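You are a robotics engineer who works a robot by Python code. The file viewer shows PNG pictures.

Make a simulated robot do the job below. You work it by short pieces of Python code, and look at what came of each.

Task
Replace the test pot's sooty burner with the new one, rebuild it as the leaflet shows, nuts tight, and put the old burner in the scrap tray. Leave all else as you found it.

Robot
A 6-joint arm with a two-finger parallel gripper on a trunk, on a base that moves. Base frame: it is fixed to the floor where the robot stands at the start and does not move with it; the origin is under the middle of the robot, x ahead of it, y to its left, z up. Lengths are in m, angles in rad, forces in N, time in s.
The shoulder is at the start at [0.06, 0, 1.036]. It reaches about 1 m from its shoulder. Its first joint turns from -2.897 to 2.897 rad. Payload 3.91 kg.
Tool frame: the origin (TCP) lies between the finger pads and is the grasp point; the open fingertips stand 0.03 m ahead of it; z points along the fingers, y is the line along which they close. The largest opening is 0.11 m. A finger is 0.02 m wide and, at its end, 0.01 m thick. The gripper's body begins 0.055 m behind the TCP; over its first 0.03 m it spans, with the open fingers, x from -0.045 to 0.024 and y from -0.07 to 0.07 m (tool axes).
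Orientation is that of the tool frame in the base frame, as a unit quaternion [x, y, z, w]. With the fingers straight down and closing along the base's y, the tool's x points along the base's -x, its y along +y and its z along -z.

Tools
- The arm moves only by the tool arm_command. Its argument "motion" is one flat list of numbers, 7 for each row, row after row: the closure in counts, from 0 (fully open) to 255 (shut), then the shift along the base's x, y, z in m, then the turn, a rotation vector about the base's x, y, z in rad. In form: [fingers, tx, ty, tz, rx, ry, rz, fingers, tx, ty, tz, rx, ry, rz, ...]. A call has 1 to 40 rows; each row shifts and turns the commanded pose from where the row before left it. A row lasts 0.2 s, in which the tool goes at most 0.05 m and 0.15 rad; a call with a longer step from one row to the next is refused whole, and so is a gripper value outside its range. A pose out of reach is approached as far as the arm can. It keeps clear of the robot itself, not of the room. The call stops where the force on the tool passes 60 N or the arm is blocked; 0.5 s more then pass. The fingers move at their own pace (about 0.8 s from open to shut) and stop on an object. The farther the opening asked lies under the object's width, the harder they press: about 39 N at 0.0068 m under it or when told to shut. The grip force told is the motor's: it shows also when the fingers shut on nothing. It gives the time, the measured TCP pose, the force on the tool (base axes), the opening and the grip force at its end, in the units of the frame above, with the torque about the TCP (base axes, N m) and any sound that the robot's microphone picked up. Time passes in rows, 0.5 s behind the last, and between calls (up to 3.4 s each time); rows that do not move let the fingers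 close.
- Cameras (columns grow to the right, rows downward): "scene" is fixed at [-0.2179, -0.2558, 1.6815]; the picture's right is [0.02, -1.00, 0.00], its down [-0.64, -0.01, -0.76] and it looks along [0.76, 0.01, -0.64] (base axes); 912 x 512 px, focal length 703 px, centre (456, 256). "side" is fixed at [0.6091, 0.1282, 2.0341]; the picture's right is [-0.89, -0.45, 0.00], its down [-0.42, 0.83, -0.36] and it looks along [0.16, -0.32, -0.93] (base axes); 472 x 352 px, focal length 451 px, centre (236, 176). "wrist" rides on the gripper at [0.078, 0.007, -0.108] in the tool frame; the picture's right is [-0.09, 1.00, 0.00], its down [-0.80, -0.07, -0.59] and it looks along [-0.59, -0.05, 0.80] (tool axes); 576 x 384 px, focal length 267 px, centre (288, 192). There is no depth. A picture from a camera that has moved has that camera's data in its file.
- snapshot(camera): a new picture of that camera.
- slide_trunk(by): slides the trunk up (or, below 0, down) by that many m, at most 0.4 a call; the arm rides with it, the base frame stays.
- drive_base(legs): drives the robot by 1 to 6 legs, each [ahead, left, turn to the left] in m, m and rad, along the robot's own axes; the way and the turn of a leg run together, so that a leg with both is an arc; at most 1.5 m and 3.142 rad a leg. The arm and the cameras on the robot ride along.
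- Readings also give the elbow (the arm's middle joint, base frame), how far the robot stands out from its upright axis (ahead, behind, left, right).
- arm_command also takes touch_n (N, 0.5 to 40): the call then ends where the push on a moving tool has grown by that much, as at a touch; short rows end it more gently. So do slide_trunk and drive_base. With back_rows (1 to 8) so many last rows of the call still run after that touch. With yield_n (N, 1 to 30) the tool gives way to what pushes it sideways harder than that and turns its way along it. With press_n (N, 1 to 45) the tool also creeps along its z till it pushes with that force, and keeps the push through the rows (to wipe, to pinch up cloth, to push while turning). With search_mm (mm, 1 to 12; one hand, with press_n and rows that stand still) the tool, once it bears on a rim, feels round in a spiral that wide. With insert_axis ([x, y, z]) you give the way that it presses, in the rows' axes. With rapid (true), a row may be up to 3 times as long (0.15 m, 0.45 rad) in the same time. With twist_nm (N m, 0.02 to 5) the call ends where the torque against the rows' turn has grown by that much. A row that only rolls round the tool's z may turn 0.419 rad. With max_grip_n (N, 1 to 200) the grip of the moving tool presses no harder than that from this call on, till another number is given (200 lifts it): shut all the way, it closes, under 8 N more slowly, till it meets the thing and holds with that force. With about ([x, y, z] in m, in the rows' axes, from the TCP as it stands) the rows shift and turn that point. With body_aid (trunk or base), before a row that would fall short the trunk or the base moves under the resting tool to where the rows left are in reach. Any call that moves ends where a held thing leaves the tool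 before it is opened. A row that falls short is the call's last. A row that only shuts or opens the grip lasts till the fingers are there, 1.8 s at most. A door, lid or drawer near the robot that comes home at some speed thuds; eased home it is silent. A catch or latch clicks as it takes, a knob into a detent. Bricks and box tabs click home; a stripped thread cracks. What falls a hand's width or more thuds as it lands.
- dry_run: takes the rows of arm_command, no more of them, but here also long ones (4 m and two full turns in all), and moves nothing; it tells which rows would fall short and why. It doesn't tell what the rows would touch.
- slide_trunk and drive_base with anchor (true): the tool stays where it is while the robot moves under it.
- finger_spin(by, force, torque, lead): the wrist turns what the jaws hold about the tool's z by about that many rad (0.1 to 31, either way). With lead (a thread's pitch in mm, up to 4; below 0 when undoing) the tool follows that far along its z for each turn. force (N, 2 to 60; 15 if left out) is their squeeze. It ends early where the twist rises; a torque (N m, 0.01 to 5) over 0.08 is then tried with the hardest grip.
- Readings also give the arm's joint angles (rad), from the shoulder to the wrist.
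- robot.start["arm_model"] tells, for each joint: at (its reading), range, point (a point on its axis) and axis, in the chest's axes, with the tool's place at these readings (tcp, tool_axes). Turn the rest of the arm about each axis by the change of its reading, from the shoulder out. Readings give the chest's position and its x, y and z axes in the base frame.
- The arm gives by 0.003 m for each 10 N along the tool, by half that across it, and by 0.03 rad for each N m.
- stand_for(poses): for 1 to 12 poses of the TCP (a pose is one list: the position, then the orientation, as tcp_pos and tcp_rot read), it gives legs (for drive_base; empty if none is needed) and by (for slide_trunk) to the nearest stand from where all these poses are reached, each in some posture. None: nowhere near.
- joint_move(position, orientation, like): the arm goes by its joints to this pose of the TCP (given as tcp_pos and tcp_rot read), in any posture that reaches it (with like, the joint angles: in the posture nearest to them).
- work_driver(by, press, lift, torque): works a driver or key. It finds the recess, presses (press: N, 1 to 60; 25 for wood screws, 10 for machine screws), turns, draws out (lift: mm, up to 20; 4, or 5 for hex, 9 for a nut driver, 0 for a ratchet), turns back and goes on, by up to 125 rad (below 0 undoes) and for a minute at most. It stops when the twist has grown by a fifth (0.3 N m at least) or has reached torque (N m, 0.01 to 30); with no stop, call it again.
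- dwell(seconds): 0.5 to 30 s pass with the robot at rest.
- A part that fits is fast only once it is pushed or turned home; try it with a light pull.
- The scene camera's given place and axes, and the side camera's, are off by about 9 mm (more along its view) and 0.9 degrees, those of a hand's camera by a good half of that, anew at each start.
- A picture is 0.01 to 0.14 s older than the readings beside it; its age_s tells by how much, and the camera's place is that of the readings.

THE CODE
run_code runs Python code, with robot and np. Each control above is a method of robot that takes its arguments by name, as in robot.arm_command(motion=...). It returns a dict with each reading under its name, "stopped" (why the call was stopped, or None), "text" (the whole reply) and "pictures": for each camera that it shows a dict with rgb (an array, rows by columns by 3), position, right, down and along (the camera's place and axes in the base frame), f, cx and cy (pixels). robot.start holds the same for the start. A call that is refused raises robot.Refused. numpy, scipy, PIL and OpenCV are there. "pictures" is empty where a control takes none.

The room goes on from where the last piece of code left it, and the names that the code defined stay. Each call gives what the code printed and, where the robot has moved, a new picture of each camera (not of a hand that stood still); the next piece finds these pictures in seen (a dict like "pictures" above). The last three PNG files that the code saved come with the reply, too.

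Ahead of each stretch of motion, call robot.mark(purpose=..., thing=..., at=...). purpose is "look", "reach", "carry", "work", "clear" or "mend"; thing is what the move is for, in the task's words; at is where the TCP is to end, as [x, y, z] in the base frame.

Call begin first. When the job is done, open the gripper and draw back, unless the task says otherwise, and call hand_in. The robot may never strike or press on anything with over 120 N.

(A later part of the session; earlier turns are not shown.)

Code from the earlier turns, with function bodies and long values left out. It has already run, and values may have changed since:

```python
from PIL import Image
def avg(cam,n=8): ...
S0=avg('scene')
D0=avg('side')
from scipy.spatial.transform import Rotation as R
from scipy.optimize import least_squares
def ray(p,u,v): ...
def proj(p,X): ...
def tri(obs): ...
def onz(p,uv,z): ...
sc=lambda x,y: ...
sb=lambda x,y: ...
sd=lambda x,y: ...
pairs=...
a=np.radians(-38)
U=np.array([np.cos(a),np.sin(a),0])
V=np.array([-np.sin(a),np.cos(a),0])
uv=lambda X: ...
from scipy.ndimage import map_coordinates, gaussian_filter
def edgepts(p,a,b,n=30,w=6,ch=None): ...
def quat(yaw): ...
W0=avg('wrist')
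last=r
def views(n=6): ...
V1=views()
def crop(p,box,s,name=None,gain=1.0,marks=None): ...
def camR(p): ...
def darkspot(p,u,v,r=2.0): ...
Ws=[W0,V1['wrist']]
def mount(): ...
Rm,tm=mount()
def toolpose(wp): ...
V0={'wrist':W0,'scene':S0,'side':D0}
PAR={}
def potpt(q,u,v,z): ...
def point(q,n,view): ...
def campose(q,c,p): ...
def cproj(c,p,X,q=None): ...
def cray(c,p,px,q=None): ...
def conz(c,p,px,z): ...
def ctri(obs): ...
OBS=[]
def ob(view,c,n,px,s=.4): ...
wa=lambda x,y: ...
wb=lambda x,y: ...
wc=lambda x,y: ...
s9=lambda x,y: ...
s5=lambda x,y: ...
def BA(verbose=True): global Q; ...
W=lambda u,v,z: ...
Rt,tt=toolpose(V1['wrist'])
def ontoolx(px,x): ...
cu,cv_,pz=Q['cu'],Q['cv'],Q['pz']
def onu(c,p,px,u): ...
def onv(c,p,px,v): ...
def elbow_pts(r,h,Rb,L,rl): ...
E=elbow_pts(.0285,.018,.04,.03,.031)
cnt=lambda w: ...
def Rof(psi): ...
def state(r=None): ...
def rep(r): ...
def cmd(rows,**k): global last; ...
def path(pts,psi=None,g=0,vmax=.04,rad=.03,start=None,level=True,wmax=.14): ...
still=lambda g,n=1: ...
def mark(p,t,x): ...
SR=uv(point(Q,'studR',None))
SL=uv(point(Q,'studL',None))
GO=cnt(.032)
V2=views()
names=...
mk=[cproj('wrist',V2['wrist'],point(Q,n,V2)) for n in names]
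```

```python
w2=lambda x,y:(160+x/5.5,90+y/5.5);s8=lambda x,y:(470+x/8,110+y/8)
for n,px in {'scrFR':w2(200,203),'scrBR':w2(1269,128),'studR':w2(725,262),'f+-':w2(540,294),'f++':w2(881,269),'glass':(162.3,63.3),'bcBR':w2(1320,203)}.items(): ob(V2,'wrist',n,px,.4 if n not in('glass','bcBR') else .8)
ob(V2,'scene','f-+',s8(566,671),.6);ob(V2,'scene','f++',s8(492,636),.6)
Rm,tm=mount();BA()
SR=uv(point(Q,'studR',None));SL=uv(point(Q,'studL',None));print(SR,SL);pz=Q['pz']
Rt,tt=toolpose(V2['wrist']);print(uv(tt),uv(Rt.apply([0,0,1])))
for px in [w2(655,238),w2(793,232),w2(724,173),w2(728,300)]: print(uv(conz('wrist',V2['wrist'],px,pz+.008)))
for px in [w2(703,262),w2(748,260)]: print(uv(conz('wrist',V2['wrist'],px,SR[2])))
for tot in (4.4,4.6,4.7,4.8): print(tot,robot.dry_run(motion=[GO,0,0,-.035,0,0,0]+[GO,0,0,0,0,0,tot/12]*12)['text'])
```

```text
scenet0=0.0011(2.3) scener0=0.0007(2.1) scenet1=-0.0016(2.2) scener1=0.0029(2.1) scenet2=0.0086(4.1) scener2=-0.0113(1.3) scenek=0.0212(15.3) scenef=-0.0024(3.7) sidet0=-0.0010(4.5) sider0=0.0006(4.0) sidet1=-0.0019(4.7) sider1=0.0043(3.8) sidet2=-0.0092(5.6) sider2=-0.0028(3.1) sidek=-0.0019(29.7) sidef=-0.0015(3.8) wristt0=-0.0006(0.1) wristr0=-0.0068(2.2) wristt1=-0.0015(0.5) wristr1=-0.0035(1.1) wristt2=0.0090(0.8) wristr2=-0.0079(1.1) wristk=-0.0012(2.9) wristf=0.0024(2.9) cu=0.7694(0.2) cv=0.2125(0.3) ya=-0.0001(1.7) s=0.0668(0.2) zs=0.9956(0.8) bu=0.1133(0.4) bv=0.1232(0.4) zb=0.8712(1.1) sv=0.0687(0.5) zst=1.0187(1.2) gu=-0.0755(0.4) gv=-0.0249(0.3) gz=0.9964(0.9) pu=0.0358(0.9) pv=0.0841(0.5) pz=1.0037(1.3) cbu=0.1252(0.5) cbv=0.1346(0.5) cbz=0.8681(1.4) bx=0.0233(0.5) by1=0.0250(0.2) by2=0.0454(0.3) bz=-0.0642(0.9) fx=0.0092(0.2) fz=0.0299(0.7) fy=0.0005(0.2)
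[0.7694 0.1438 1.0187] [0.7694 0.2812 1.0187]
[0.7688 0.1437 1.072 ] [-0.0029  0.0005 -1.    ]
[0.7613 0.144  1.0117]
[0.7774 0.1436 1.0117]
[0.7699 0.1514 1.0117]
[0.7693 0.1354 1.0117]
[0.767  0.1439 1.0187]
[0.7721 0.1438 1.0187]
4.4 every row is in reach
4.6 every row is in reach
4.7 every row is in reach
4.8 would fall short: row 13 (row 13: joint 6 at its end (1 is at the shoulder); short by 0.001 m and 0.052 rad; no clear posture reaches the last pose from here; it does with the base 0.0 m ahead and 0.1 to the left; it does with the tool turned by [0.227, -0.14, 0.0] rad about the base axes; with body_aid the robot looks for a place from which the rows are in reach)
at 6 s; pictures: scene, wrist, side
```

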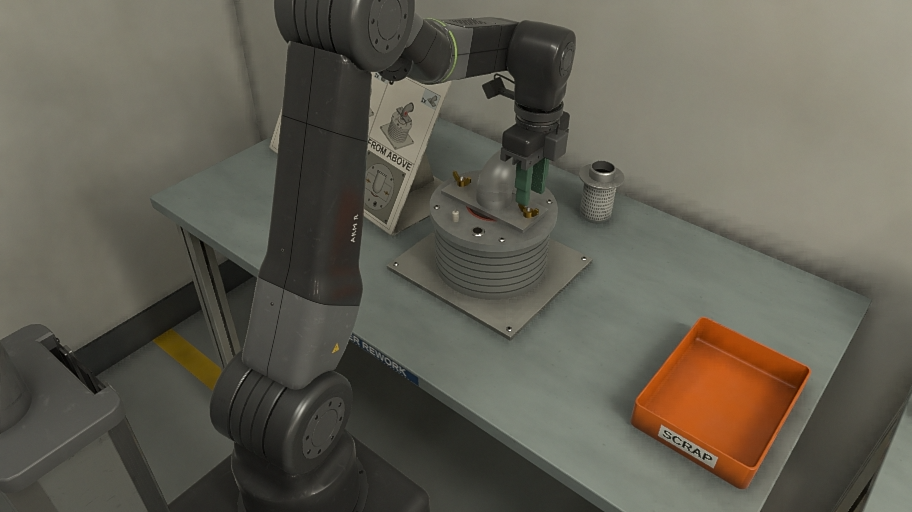

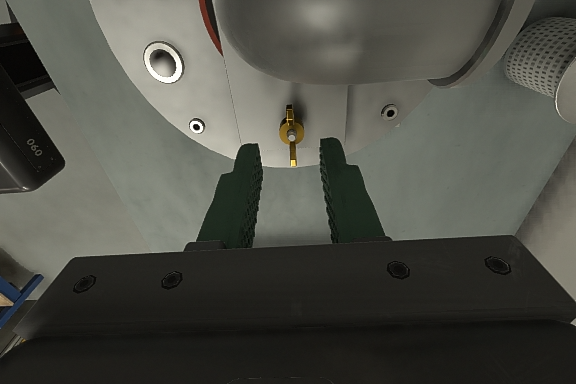

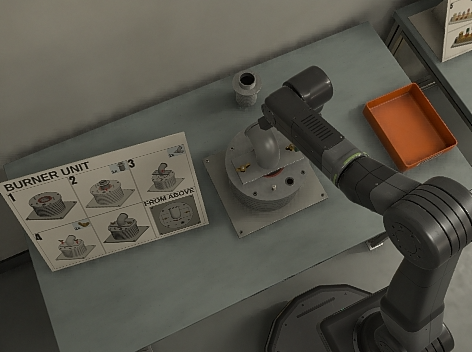

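```python
ZG=pz+.032
cmd(path([[SR[0],SR[1],ZG]],-np.pi/2,GO,vmax=.012),touch_n=6)
V3=views(3)
if not last['stopped']: cmd(still(255,3))
V4=views(3)
crop(V3['wrist'],(230,100,350,220),8,'a.png',1.3,[cproj('wrist',V3['wrist'],W(*SR))]);crop(V4['wrist'],(230,100,350,220),8,'b.png',1.3);crop(V4['scene'],(490,160,570,240),11,'c.png',1.5)
```

```text
t=8.2 p=[0.7698 0.1433 1.0362] psi=-1.573 lean=[ 0.0018 -0.0009] F=[ 1.2  0.1 -0.2] T=[ 0.03 -0.01  0.02] w=0.0319 g=0.2 j7=1.733 stop=None []
t=9.4 p=[0.7688 0.1443 1.0358] psi=-1.582 lean=[ 0.0009 -0.0027] F=[-0.8  0.5  0.3] T=[-0.01 -0.02  0.02] w=0.0151 g=39.4 j7=1.742 stop=None ['mean force: [-0.61, 0.33, 0.14]']
at 9 s; pictures: scene, wrist, side, a.png, b.png, c.png
```

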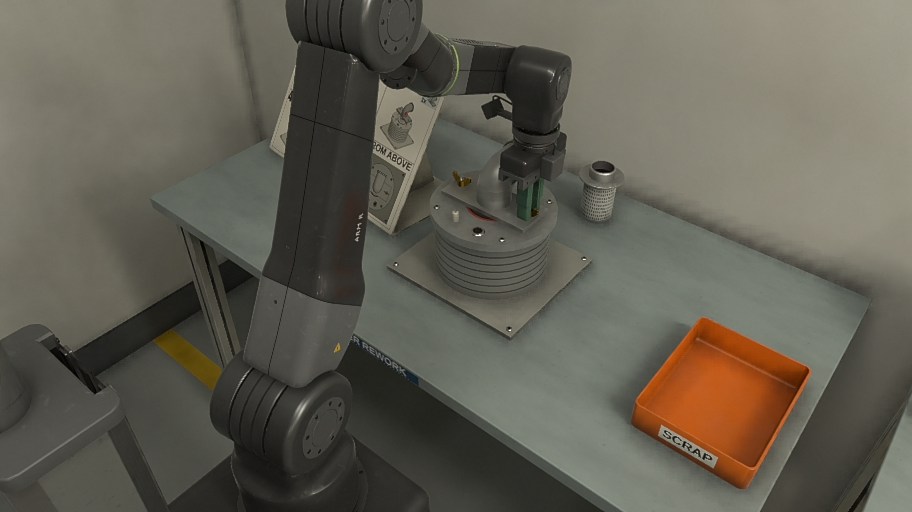

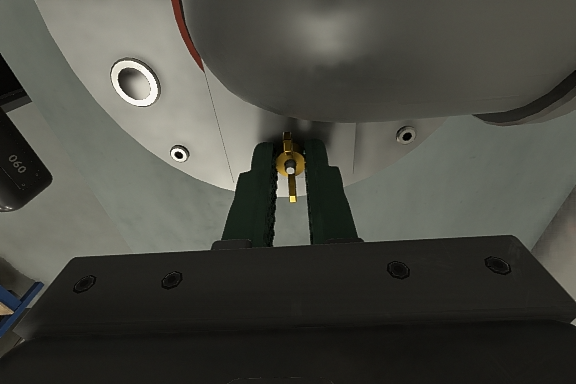

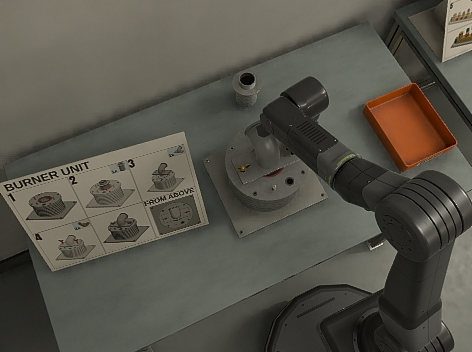

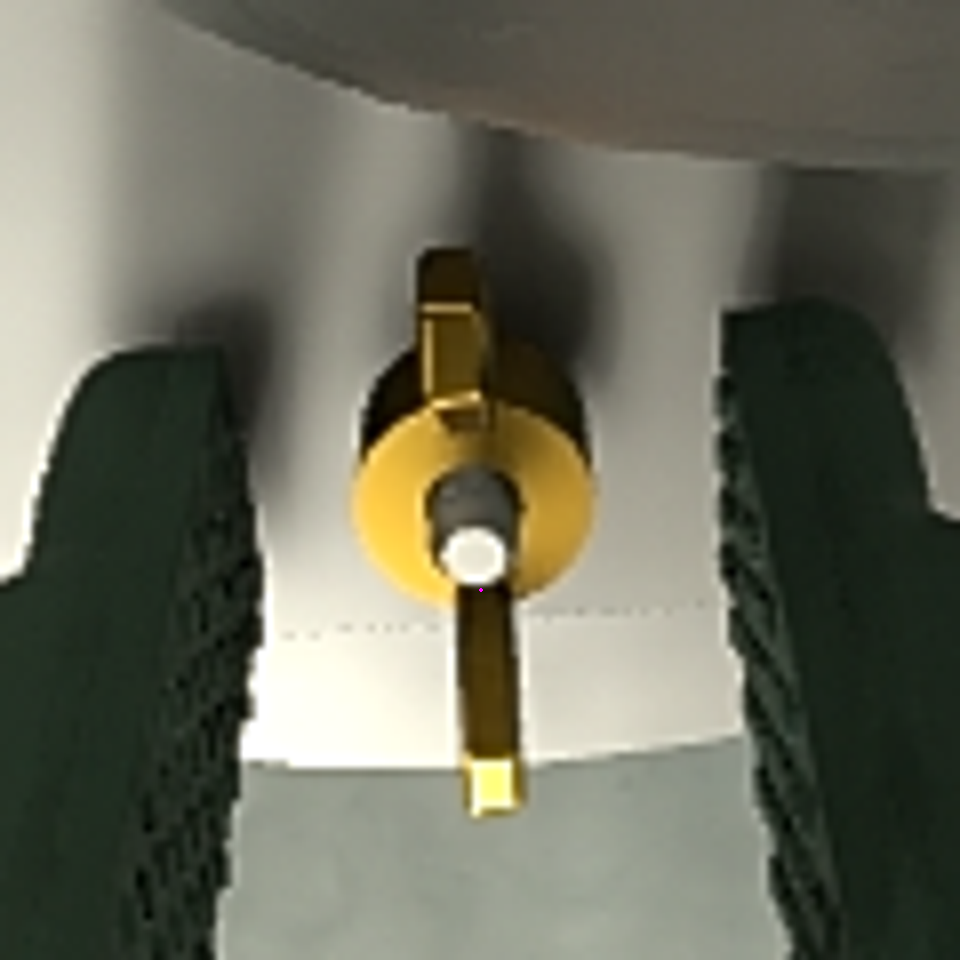

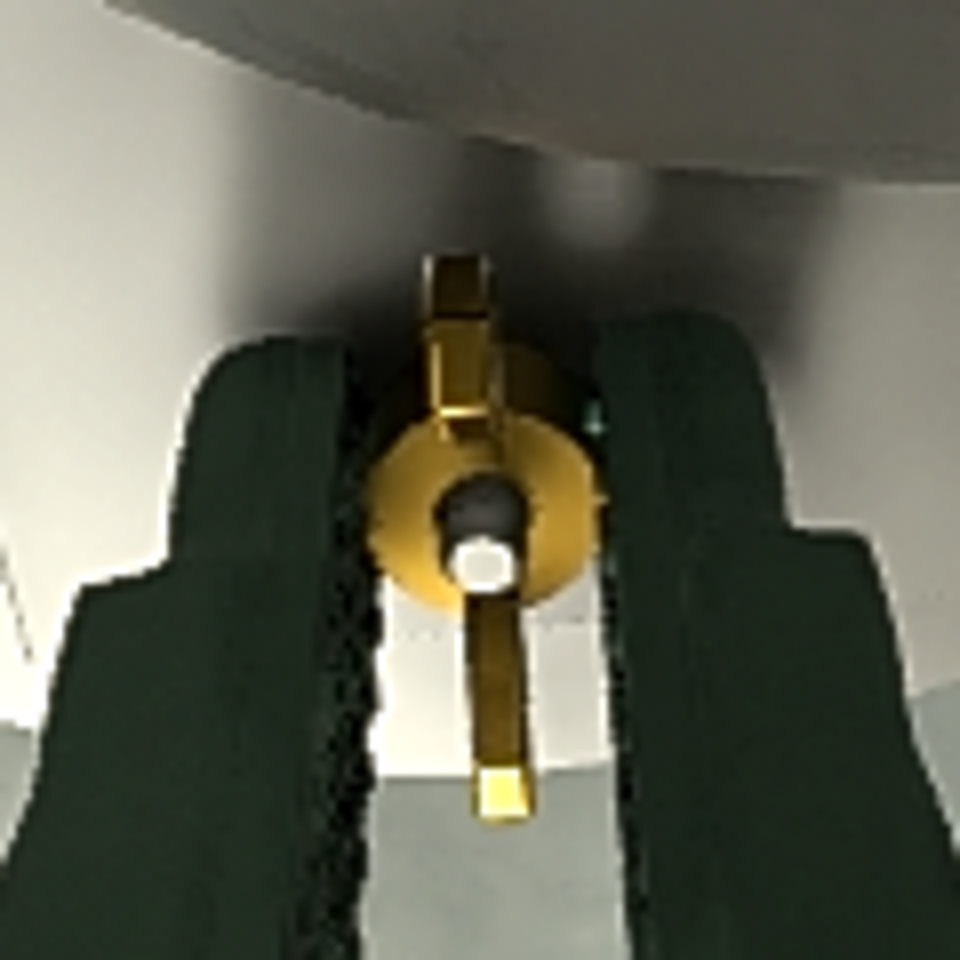

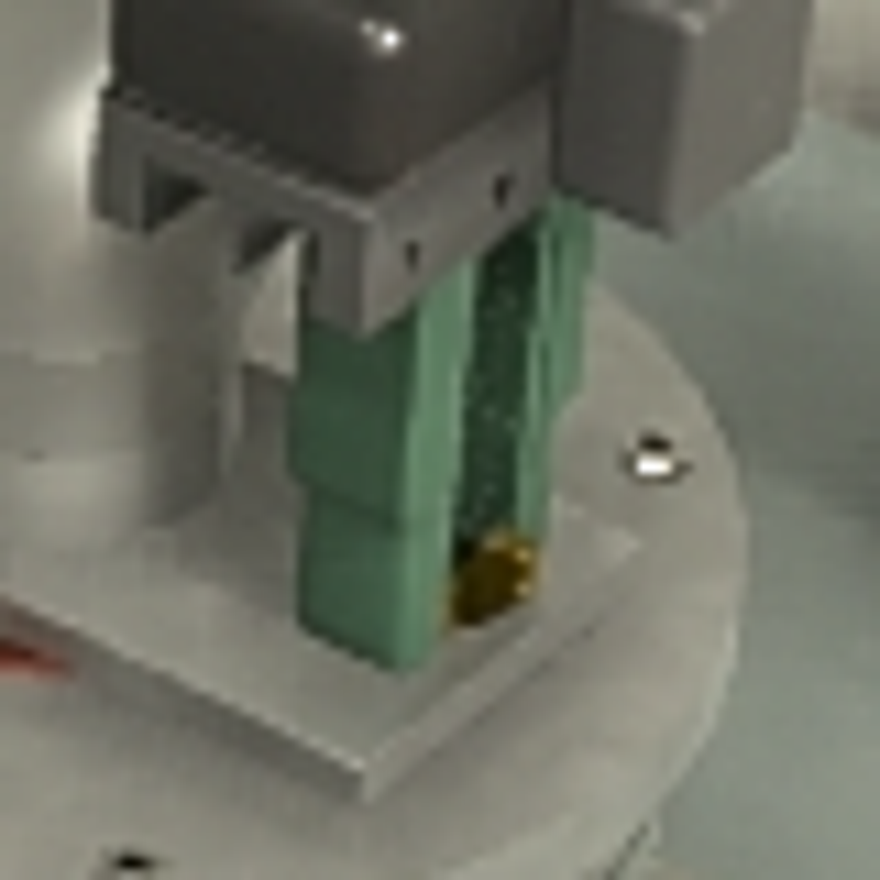

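```python
for Vv in(V3,V4):
    p=Vv['wrist'];Rt,tt=toolpose(p);print(uv(tt),uv(Rt.apply([0,0,1])))
    for n in['scrFR','scrBR','glass']: 
        x=cproj('wrist',p,point(Q,n,Vv));print(n,x,darkspot(p,x[0],x[1]-2,3))
mk=lambda Vv:[cproj('wrist',Vv['wrist'],point(Q,n,Vv)) for n in['scrFR','scrBR','glass','plFR','plBR','studR','f++','f+-']]
crop(V3['wrist'],(100,50,440,210),4.2,'a.png',1.2,mk(V3));crop(V4['wrist'],(100,50,440,210),4.2,'b.png',1.2,mk(V4))
crop(V4['scene'],(490,160,570,240),11,'c.png',1.5,[cproj('scene',V4['scene'],point(Q,n,V4)) for n in['f++','f+-','f-+','f--']]+[cproj('scene',V4['scene'],tt+Rt.apply([x,-.0176,.03])) for x in(-.0092,.0092)])
```

```text
[0.7698 0.1463 1.0348] [ 0.0005  0.0001 -1.    ]
scrFR [178.0586 157.5454] (np.float64(177.55856884477095), np.float64(153.59536835203204))
scrBR [407.2232 140.6215] (np.float64(405.87317341277503), np.float64(136.57145877188717))
glass [132.8972  86.6404] (np.float64(130.39716808325673), np.float64(87.09038791600324))
[0.77   0.1449 1.0363] [ 0.0008 -0.0003 -1.    ]
scrFR [177.9582 154.9037] (np.float64(178.90821691592765), np.float64(155.35369523339654))
scrBR [406.3809 136.5463] (np.float64(407.130877736622), np.float64(136.69631334669873))
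glass [132.5258  84.0175] (np.float64(130.02576108061587), np.float64(79.51749696938714))
at 9 s; pictures: a.png, b.png, c.png
```

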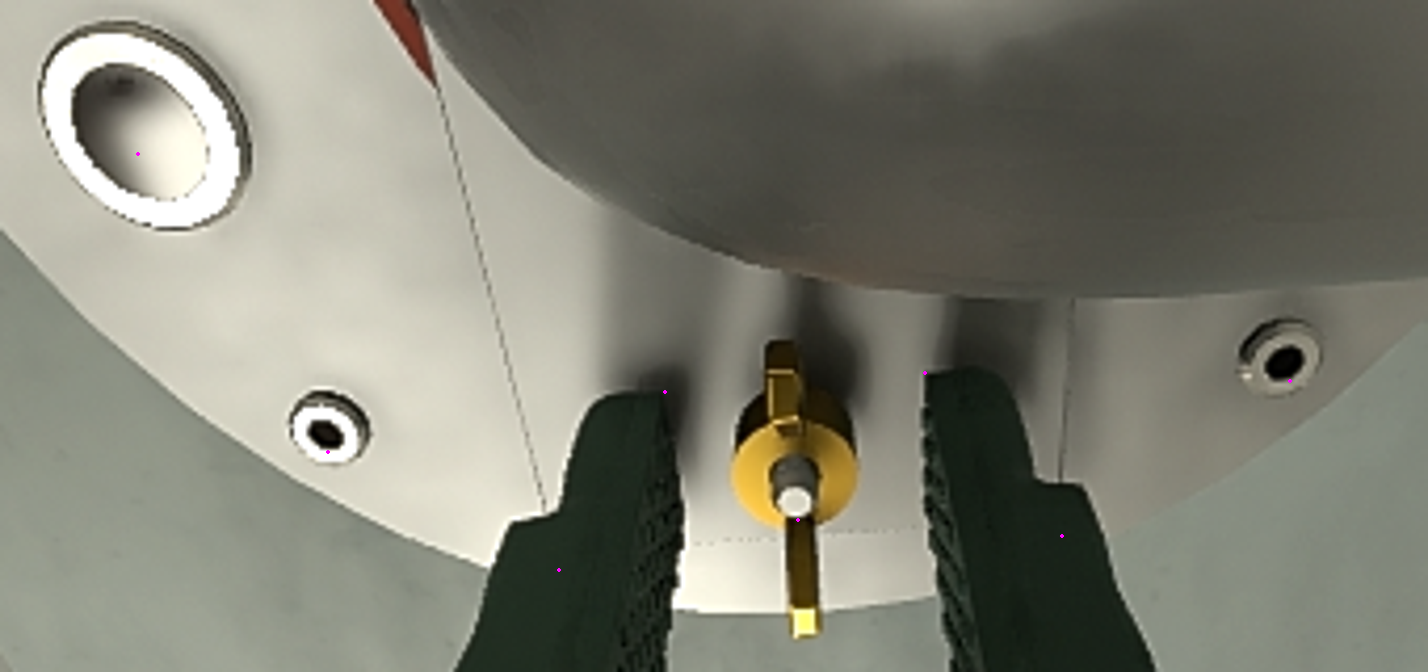

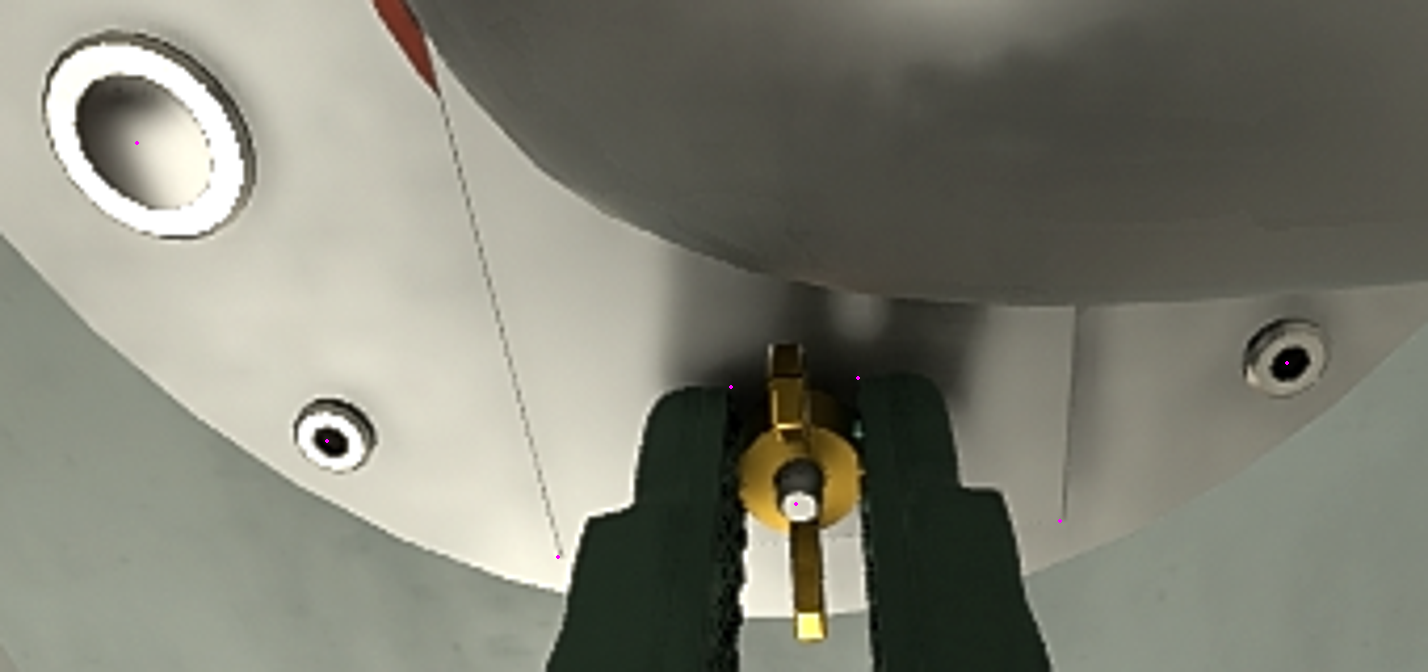

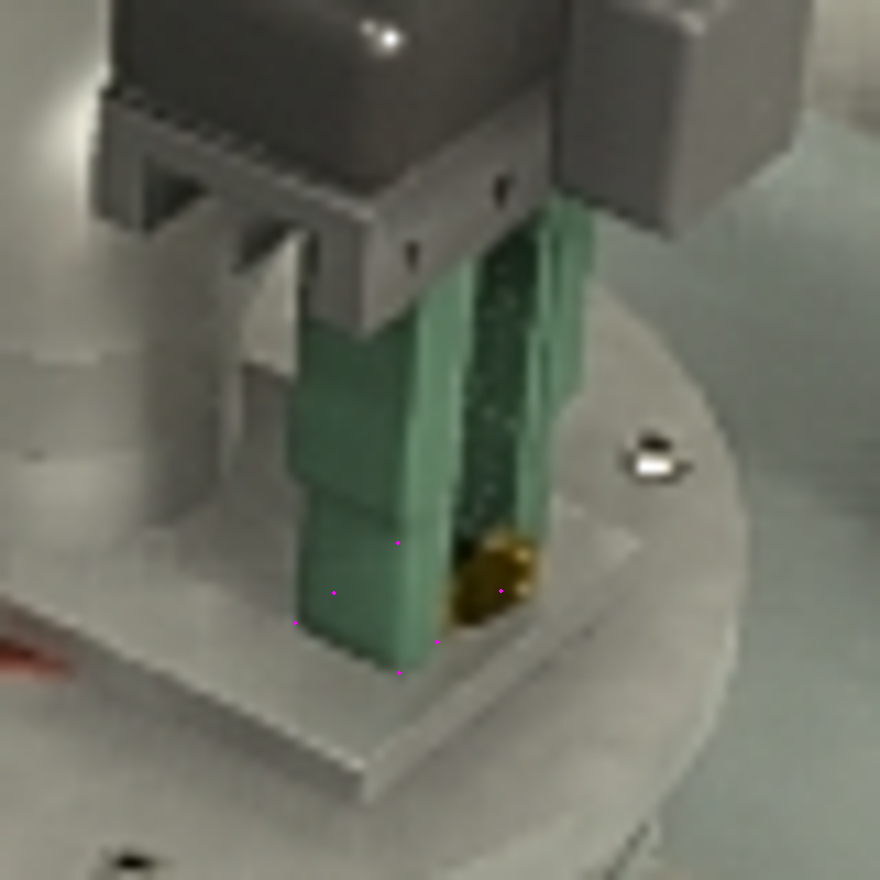

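```python
for i in range(2):
    s_=robot.snapshot(camera='wrist');print(s_['text'][:200],s_['pictures']['wrist']['position'])
VIEWS=[V0,V1,V2,V3,V4]
def regview(Vv):
    if not any(Vv is x for x in VIEWS): VIEWS.append(Vv)
    i=[k for k,x in enumerate(VIEWS) if x is Vv][0];Vv['wrist']['id']=i
    for k in range(3): PAR[f'v{i}t{k}']=(0,.0006);PAR[f'v{i}r{k}']=(0,.002)
for Vv in VIEWS: regview(Vv)
Ws[:]=[v['wrist'] for v in VIEWS];Rm,_=mount();tm=np.array([.078,.007,-.108])
def toolpose(wp,q=None):
    q=q or Q
    Rt=camR(wp)*Rm.inv();t=wp['position']-Rt.apply(tm)
    if 'tcp' in wp: t=.25*t+.75*wp['tcp']
    i=wp.get('id')
    if i is not None and f'v{i}t0' in q:
        t=t+np.array([q[f'v{i}t{k}'] for k in range(3)]);Rt=R.from_rotvec([q[f'v{i}r{k}'] for k in range(3)])*Rt
    return Rt,t
def campose(q,c,p):
    if c=='wrist':
        if p.get('tool'): R0,t0=Rm,tm
        else: Rt,t=toolpose(p,q);R0=Rt*Rm;t0=t+Rt.apply(tm)
    else: R0=camR(p);t0=p['position']
    return R0*R.from_rotvec([q[f'{c}r{i}'] for i in range(3)]),t0+R0.apply([q[f'{c}t{i}'] for i in range(3)])
_point=point
def point(q,n,view):
    if (n[0]=='f' or n in('g0','g1','g2','g3')):
        Rt,t=toolpose(view['wrist'],q)
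        if n[0]=='f': x=np.array([(1 if n[1]=='+' else -1)*q['fx'],(1 if n[2]=='+' else -1)*(view['wrist']['w']/2+q['fy']),q['fz']])
        else: x=np.array([q['bx'],{'g0':-q['by2'],'g1':-q['by1'],'g2':q['by1'],'g3':q['by2']}[n],q['bz']])
        return t+Rt.apply(x)
    return _point(q,n,view)
TOOL={'tool':True,'f':267.3,'cx':288.,'cy':192.}
w4=lambda x,y:(100+x/4.2,50+y/4.2);w8=lambda x,y:(230+x/8,100+y/8)
for n,px in {'scrFR':(177.56,153.6),'scrBR':(405.87,136.57),'glass':w4(141,131),'studR':w8(473,556),'f+-':w8(220,347),'f++':w8(723,312)}.items(): ob(V3,'wrist',n,px,.3 if n!='glass' else .8)
for n,px in {'scrFR':(178.9,155.35),'scrBR':(407.13,136.7),'glass':w4(146,142),'studR':w8(483,565)}.items(): ob(V4,'wrist',n,px,.3 if n!='glass' else .8)
BA()
for Vv in VIEWS[2:]:
    Rt,tt=toolpose(Vv['wrist']);print(uv(tt),'stud in tool',Rt.inv().apply(point(Q,'studR',None)-tt))
```

```text
taken [ 0.749  -0.3038  1.1446]
taken [ 0.749  -0.3038  1.1446]
scenet0=0.0034(2.8) scener0=0.0011(2.3) scenet1=-0.0014(2.4) scener1=0.0011(2.5) scenet2=0.0070(4.2) scener2=-0.0099(1.5) scenek=0.0082(16.1) scenef=-0.0005(3.6) sidet0=-0.0011(4.5) sider0=0.0001(4.0) sidet1=-0.0027(4.7) sider1=0.0049(3.8) sidet2=-0.0076(5.7) sider2=-0.0018(3.2) sidek=-0.0022(29.7) sidef=-0.0013(3.8) wristt0=-0.0007(0.2) wristr0=-0.0048(2.5) wristt1=-0.0000(0.6) wristr1=-0.0037(1.3) wristt2=0.0091(0.8) wristr2=-0.0069(1.3) wristk=0.0005(3.9) wristf=0.0017(3.0) cu=0.7692(0.4) cv=0.2121(0.4) ya=-0.0014(1.9) s=0.0666(0.2) zs=0.9960(0.9) bu=0.1131(0.4) bv=0.1231(0.4) zb=0.8717(1.1) sv=0.0686(0.5) zst=1.0193(1.1) gu=-0.0750(0.3) gv=-0.0248(0.2) gz=0.9965(0.9) pu=0.0353(0.9) pv=0.0840(0.5) pz=1.0039(1.4) cbu=0.1249(0.5) cbv=0.1343(0.5) cbz=0.8685(1.4) bx=0.0230(0.5) by1=0.0251(0.2) by2=0.0457(0.3) bz=-0.0643(0.8) fx=0.0092(0.2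) fz=0.0300(0.7) fy=0.0007(0.1) v0t0=-0.0001(0.6) v0r0=-0.0014(1.7) v0t1=0.0002(0.6) v0r1=-0.0008(1.8) v0t2=-0.0000(0.5) v0r2=0.0006(1.6) v1t0=0.0002(0.4) v1r0=-0.0003(1.5) v1t1=-0.0003(0.4) v1r1=0.0002(1.6) v1t2=-0.0000(0.4) v1r2=-0.0008(1.5) v2t0=-0.0006(0.4) v2r0=0.0004(1.9) v2t1=-0.0002(0.4) v2r1=0.0003(1.9) v2t2=-0.0004(0.4) v2r2=0.0003(1.7) v3t0=0.0002(0.4) v3r0=0.0002(1.9) v3t1=0.0002(0.4) v3r1=0.0000(1.8) v3t2=0.0004(0.4) v3r2=0.0003(1.6) v4t0=0.0002(0.4) v4r0=0.0001(1.9) v4t1=0.0002(0.4) v4r1=-0.0002(1.8) v4t2=0.0000(0.4) v4r2=-0.0006(1.6)
wrist f+- [0.477  0.1199]
[0.7684 0.1431 1.0718] stud in tool [0.0005 0.0009 0.0524]
[0.7697 0.1439 1.0363] stud in tool [-0.0004 -0.0006  0.017 ]
[0.7691 0.1445 1.036 ] stud in tool [-0.0009 -0.      0.0167]
at 9 s; pictures: none, as the robot has not moved
```

```python
SR=uv(point(Q,'studR',None));SL=uv(point(Q,'studL',None))
mark('work','right wing nut: undo',[SR[0],SR[1],ZG+.015])
cmd([[255,0,0,.00002,0,0,x] for x in(.05,.1,.15,.15,.15)],twist_nm=1.5)
V5=views(2);crop(V5['wrist'],(230,100,350,220),8,'a.png',1.3)
```

```text
t=10.8 p=[0.7689 0.1443 1.0359] psi=-0.980 lean=[0.0023 0.0017] F=[ 1.6 -0.3  0.8] T=[-0.03 -0.06 -0.07] w=0.0151 g=38.8 j7=1.138 stop=None []
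at 11 s; pictures: scene, wrist, side, a.png
```

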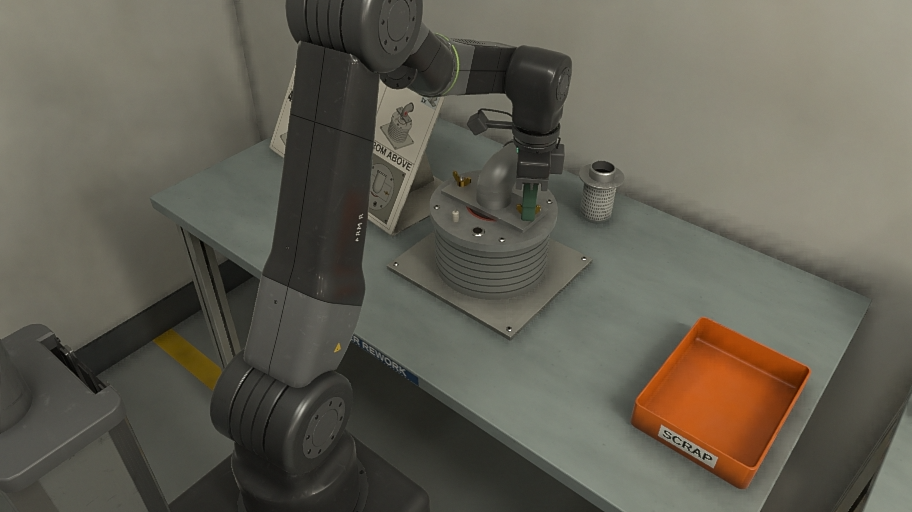

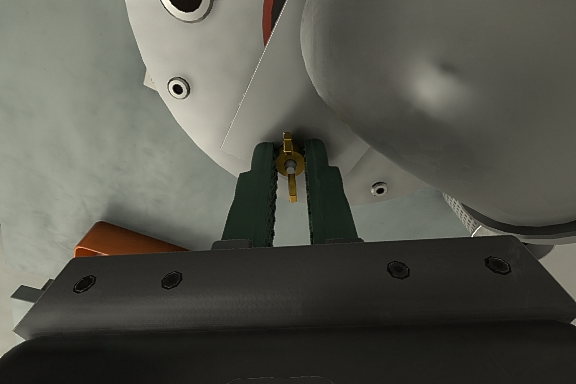

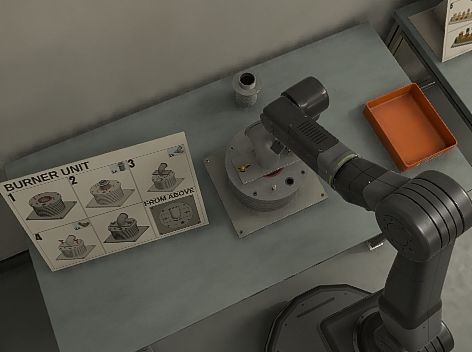

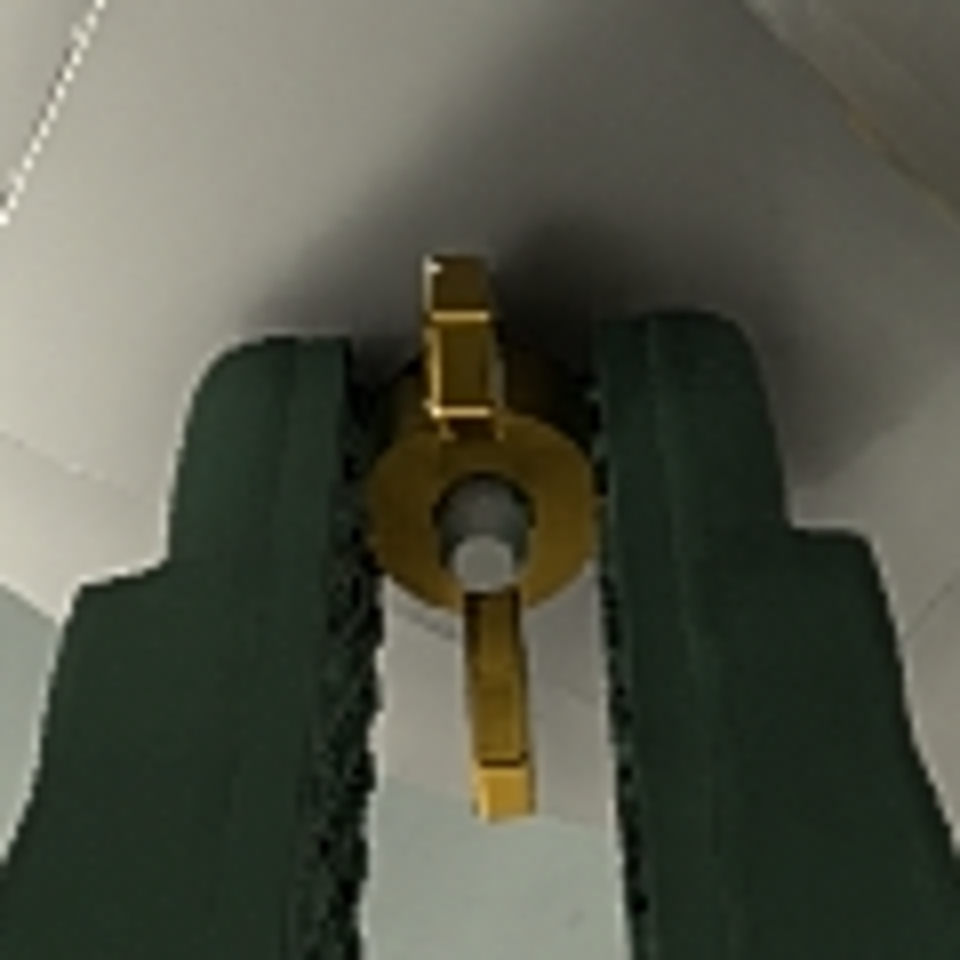

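```python
def roll(tot,g,lead=0,wmax=.41):
    n=1
    while True:
        wt=np.array([min(1,(i+1)/2,(n-i)/2) for i in range(n)]);wt/=wt.sum()
        if wt.max()*abs(tot)<=wmax: break
        n+=1
    return [[g,0,0,lead*tot*x/2/np.pi,0,0,tot*x] for x in wt]
try:
    cmd(roll(2.55,255,.001),twist_nm=.8)
    V6=views(2);crop(V6['wrist'],(230,100,350,220),8,'a.png',1.3)
except robot.Refused as e: print(e)
```

```text
t=12.8 p=[0.769  0.1445 1.0363] psi=1.573 lean=[-0.0036  0.0018] F=[ 3.3  0.2 -0.1] T=[-0.03  0.01 -0.02] w=0.0151 g=39.0 j7=-1.414 stop=None []
at 13 s; pictures: scene, wrist, side, a.png
```

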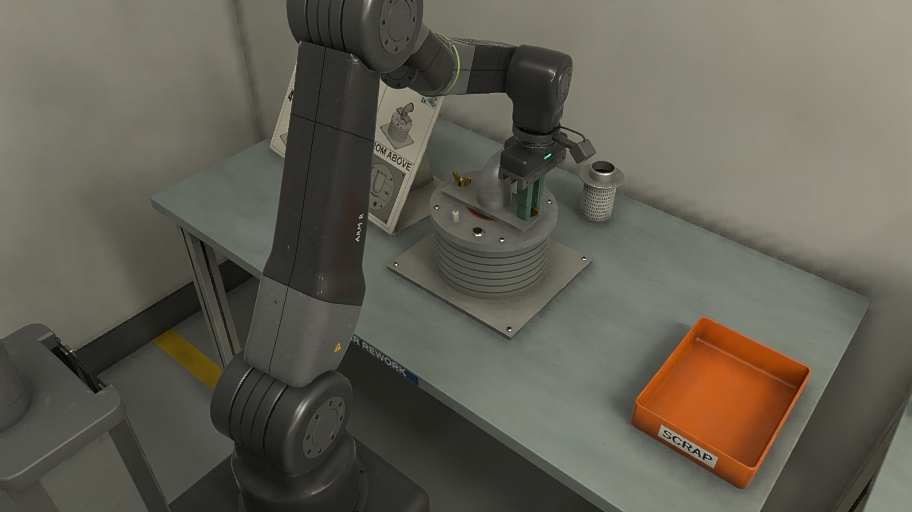

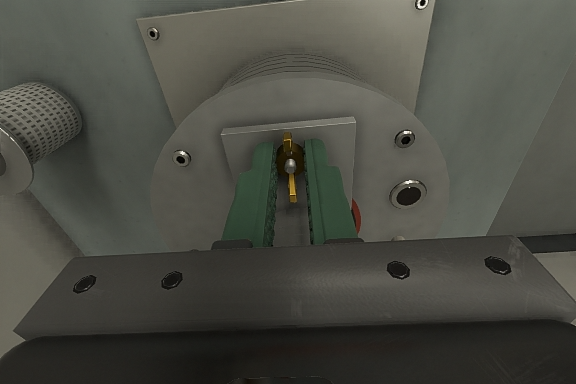

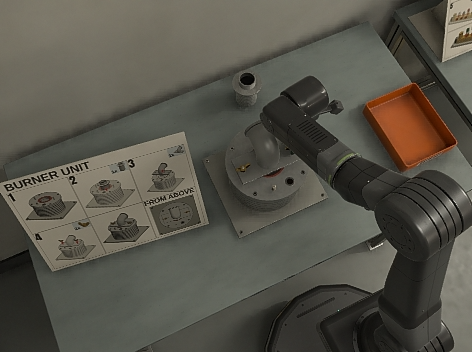

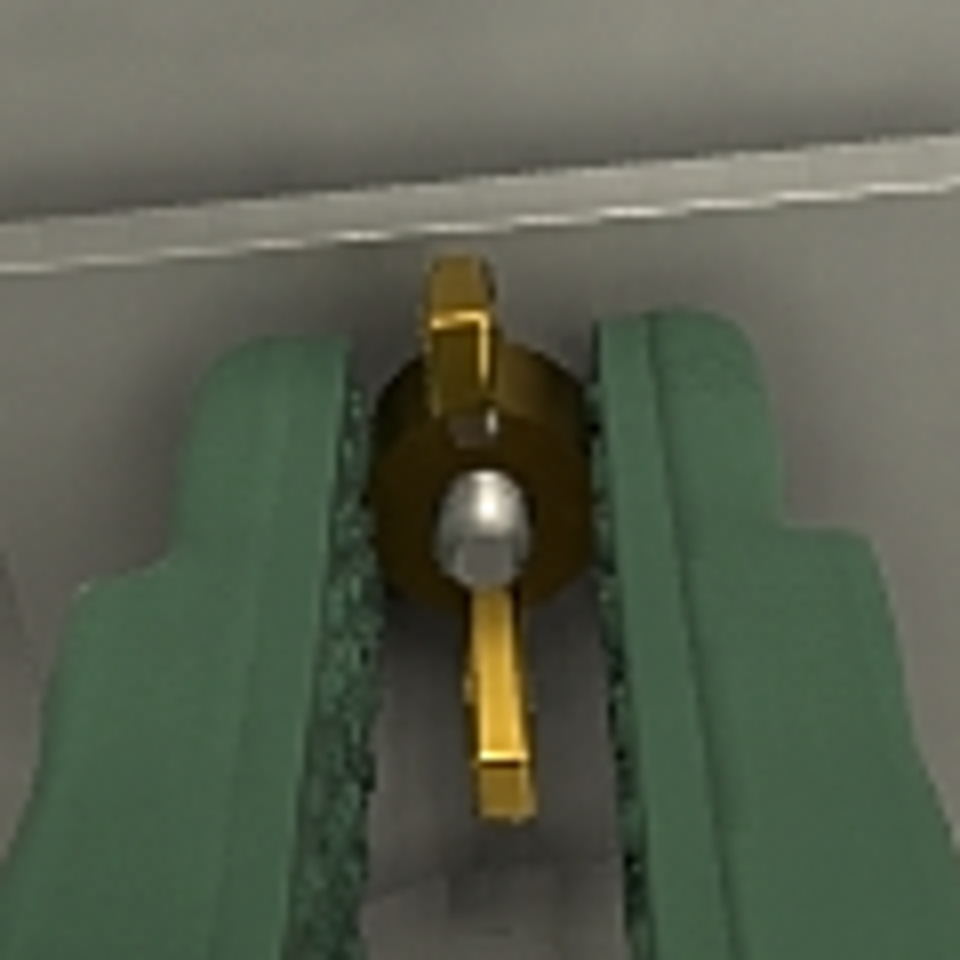

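```python
GO=cnt(.030)
def mf(): 
    m=last.get('mean force');return uv(np.array(m if m is not None else last['ft_force']))
NR=dict(xy=np.array([.7691,.1444]),ang=1.573,turned=np.pi,j0=.16,z0=1.0359)
def finish(N,tot,pull=.001):
    rows=roll(tot,255,.001)
    for r_ in rows[-3:]: r_[3]+=pull/3
    return rows+still(255,2)
def regrip(N,psi_t,z,corr=.6):
    p,psi,Rt=state();tot=psi_t-psi;s=np.sign(tot)
    d=W(*((N['xy']-p[:2])*corr),0);up=z+.025-p[2]
    rows=still(GO)+[[GO,0,0,up*.5,0,0,s*.03],[GO,d[0],d[1],up*.5,0,0,s*.14]]
    mid=tot-s*.34;n=int(np.ceil(abs(mid)/.415))
    rows+=[[GO,0,0,0,0,0,mid/n]]*n+[[GO,0,0,-.014,0,0,s*.14],[GO,0,0,-.011,0,0,s*.03]]
    return rows
def plan(N,s):
    """start and end of the longest stroke in direction s with the wings within 0.37 rad of the pads' plane"""
    lo,hi=N['j0']-2.96,N['j0']+2.96;st,en=(lo,hi) if s>0 else (hi,lo)
    for x in np.arange(0,3.2,.005):
        d=(N['ang']-(st+s*x)+np.pi/2)%np.pi-np.pi/2
        if abs(d)<=(.40 if x==0 else .365): return st+s*x,en,d
def undo_stroke(N):
    st,en,d=plan(N,1)
    cmd(regrip(N,st,N['z0']+.001*N['turned']/2/np.pi))
    if last['stopped'] or np.linalg.norm(last['ft_force'])>4: return 'trouble'
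    psi=state()[1];d+=st-psi
    cmd(still(255)+finish(N,en-psi),twist_nm=.8)
    e=state()[1];N['turned']+=e-psi;N['ang']=e+d
    print('  turns',N['turned']/2/np.pi,'delta',d,'meanF',mf())
    return 'trouble' if last['stopped'] else ('on' if mf()[2]<-1.3 else 'free?')
cmd(finish(NR,3.12-1.573));e=state()[1];NR['turned']+=e-NR['ang'];NR['ang']=e;print(mf())
if mf()[2]<-1.3: print(undo_stroke(NR))
V7=views(2);crop(V7['wrist'],(230,100,350,220),8,'a.png',1.3)
```

```text
t=14.2 p=[0.7691 0.1438 1.0372] psi=3.121 lean=[-0.0032 -0.0032] F=[ 2.9 -1.1 -2. ] T=[-0.06 -0.04 -0.05] w=0.0151 g=38.8 j7=-2.955 stop=None ['mean force: [2.09, -2.07, -1.7]']
[ 2.9214 -0.3444 -1.7   ]
t=18.6 p=[0.768  0.1449 1.0371] psi=-2.804 lean=[-0.0008 -0.0027] F=[ 0.9  0.3 -0.2] T=[-0.01 -0.01 -0.02] w=0.0297 g=0.0 j7=2.965 stop=None []
t=23.0 p=[0.7678 0.1445 1.0379] psi=3.124 lean=[-0.0025  0.0013] F=[-1.6  1.1 -2.7] T=[-0.   -0.03 -0.02] w=0.0138 g=38.8 j7=-2.962 stop=None ['mean force: [-0.09, 0.7, -2.47]']
  turns 1.6898759764232967 delta -0.3579871335964162 meanF [-0.5019  0.4962 -2.47  ]
on
at 23 s; pictures: scene, wrist, side, a.png
```

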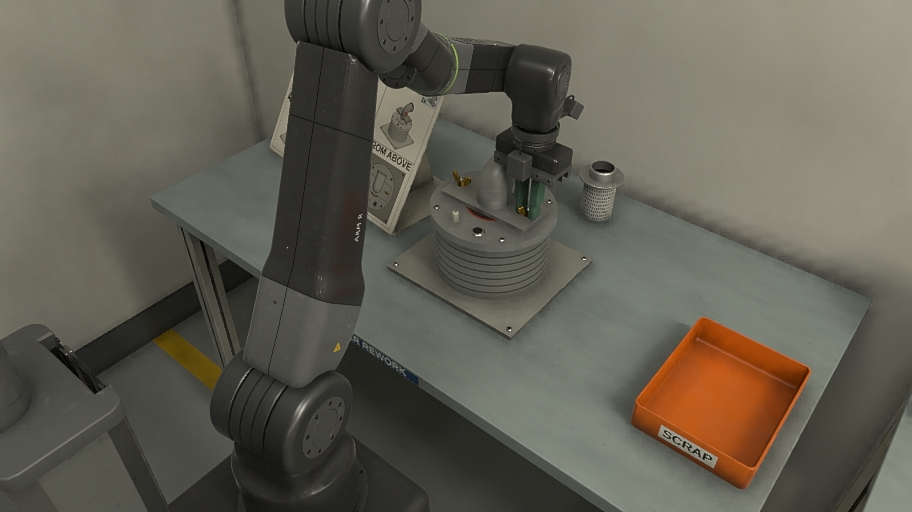

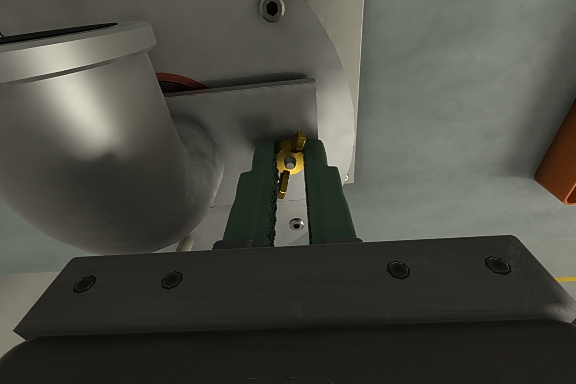

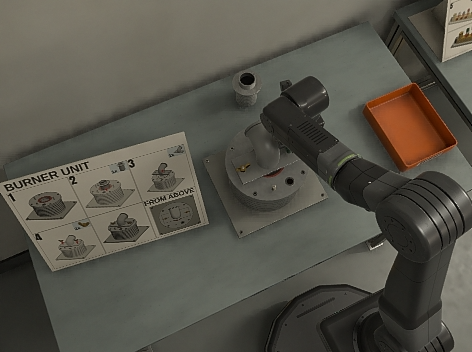

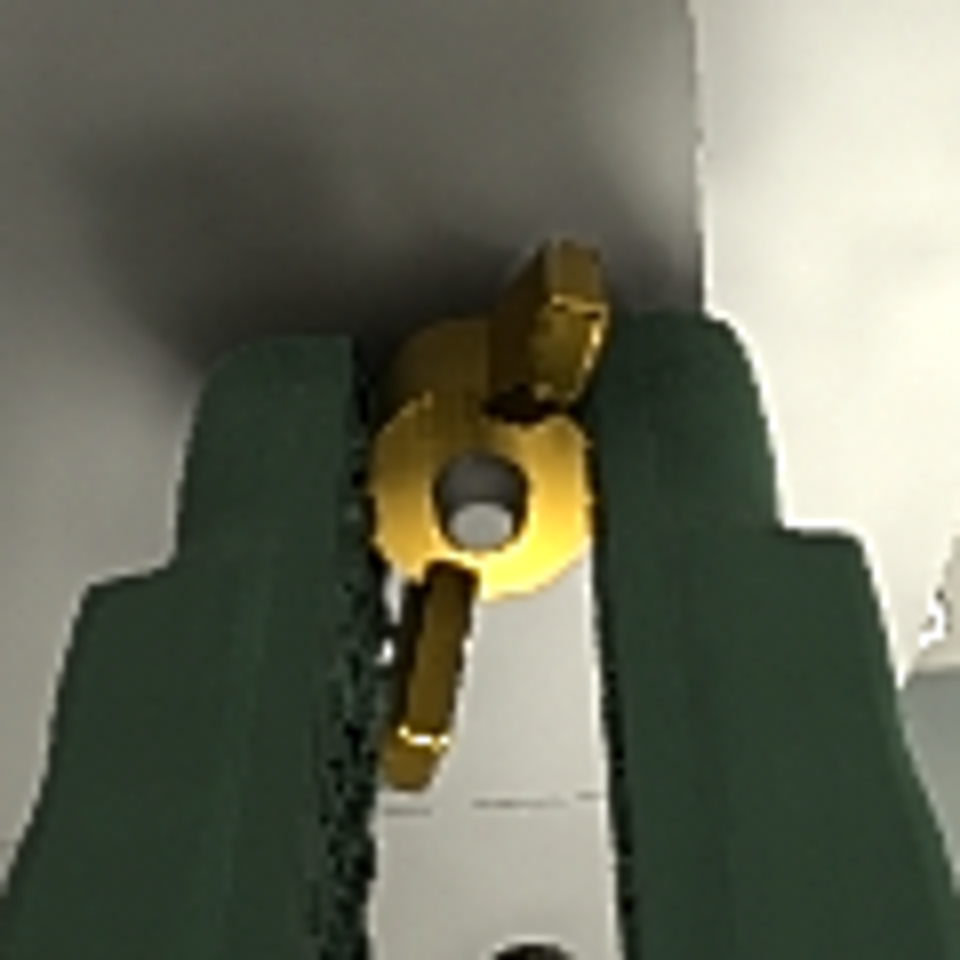

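```python
def intool(px,z):
    o,d=cray('wrist',TOOL,px);return o+d*(z-o[2])/d[2]
A_=intool(w8(575,303),.0105);B_=intool(w8(422,738),.0105);print(A_,B_,np.arctan2(*(A_-B_)[1::-1]))
A_=intool(w8(460,316),.0105);B_=intool(w8(502,760),.0105);print(A_,B_,np.arctan2(*(A_-B_)[1::-1]))
def regrip(N,psi_t,z,corr=.7):
    p,psi,Rt=state();p=p-mf()*np.array([.00015,.00015,.0002]);tot=psi_t-psi;s=np.sign(tot)
    d=W(*((N['xy']-p[:2])*corr),0);up=z+.025-p[2]
    rows=still(GO)+[[GO,0,0,up*.5,0,0,s*.03],[GO,d[0],d[1],up*.5,0,0,s*.14]]
    mid=tot-s*.34;n=int(np.ceil(abs(mid)/.415))
    rows+=[[GO,0,0,0,0,0,mid/n]]*n+[[GO,0,0,-.014,0,0,s*.14],[GO,0,0,-.011,0,0,s*.03]]
    return rows
def strip(ims,name):
    o=Image.new('RGB',(sum(i.width for i in ims),max(i.height for i in ims)));x=0
    for i in ims: o.paste(i,(x,0));x+=i.width
    o.save(name)
def nutpic(): return crop(avg('wrist',2),(260,115,320,215),7,None,1.3)
ims=[]
for i in range(2):
    s=undo_stroke(NR);print(s);ims.append(nutpic())
    if s!='on':break
strip(ims,'a.png')
```

```text
[0.0198 0.0068 0.0105] [-0.0099 -0.0047  0.0105] 0.36962279345850946
[0.0196 0.0003 0.0105] [-0.0121  0.0003  0.0105] -0.0009361720044826143
t=26.7 p=[0.7689 0.1465 1.0399] psi=-0.738 lean=[0.0042 0.0058] F=[ 0.1 -0.1  0. ] T=[ 0.    0.03 -0.02] w=0.0298 g=0.1 j7=0.897 stop=None []
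t=30.1 p=[0.7696 0.1443 1.0398] psi=3.121 lean=[ 0.0032 -0.0032] F=[ 4.8 -0.  -4.1] T=[ 0.09 -0.04 -0.04] w=0.0139 g=38.8 j7=-2.958 stop=None ['mean force: [2.4, -2.45, -2.75]']
  turns 2.304090975285063 delta 0.36220381243767497 meanF [ 3.3996 -0.453  -2.75  ]
on
t=35.6 p=[0.7679 0.1447 1.0378] psi=-2.806 lean=[ 0.0002 -0.0045] F=[-1.1  0.4  0.2] T=[ 0.   -0.04  0.  ] w=0.03 g=0.1 j7=2.969 stop=None []
t=40.0 p=[0.7691 0.1435 1.0398] psi=3.120 lean=[-0.0025 -0.0051] F=[-0.7  1.6 -2.9] T=[ 0.05 -0.05  0.01] w=0.0149 g=38.7 j7=-2.958 stop=None ['mean force: [-0.08, 0.87, -2.86]']
  turns 3.2471297166275312 delta 0.006178620962309811 meanF [-0.5987  0.6363 -2.86  ]
on
at 40 s; pictures: scene, wrist, side, a.png
```

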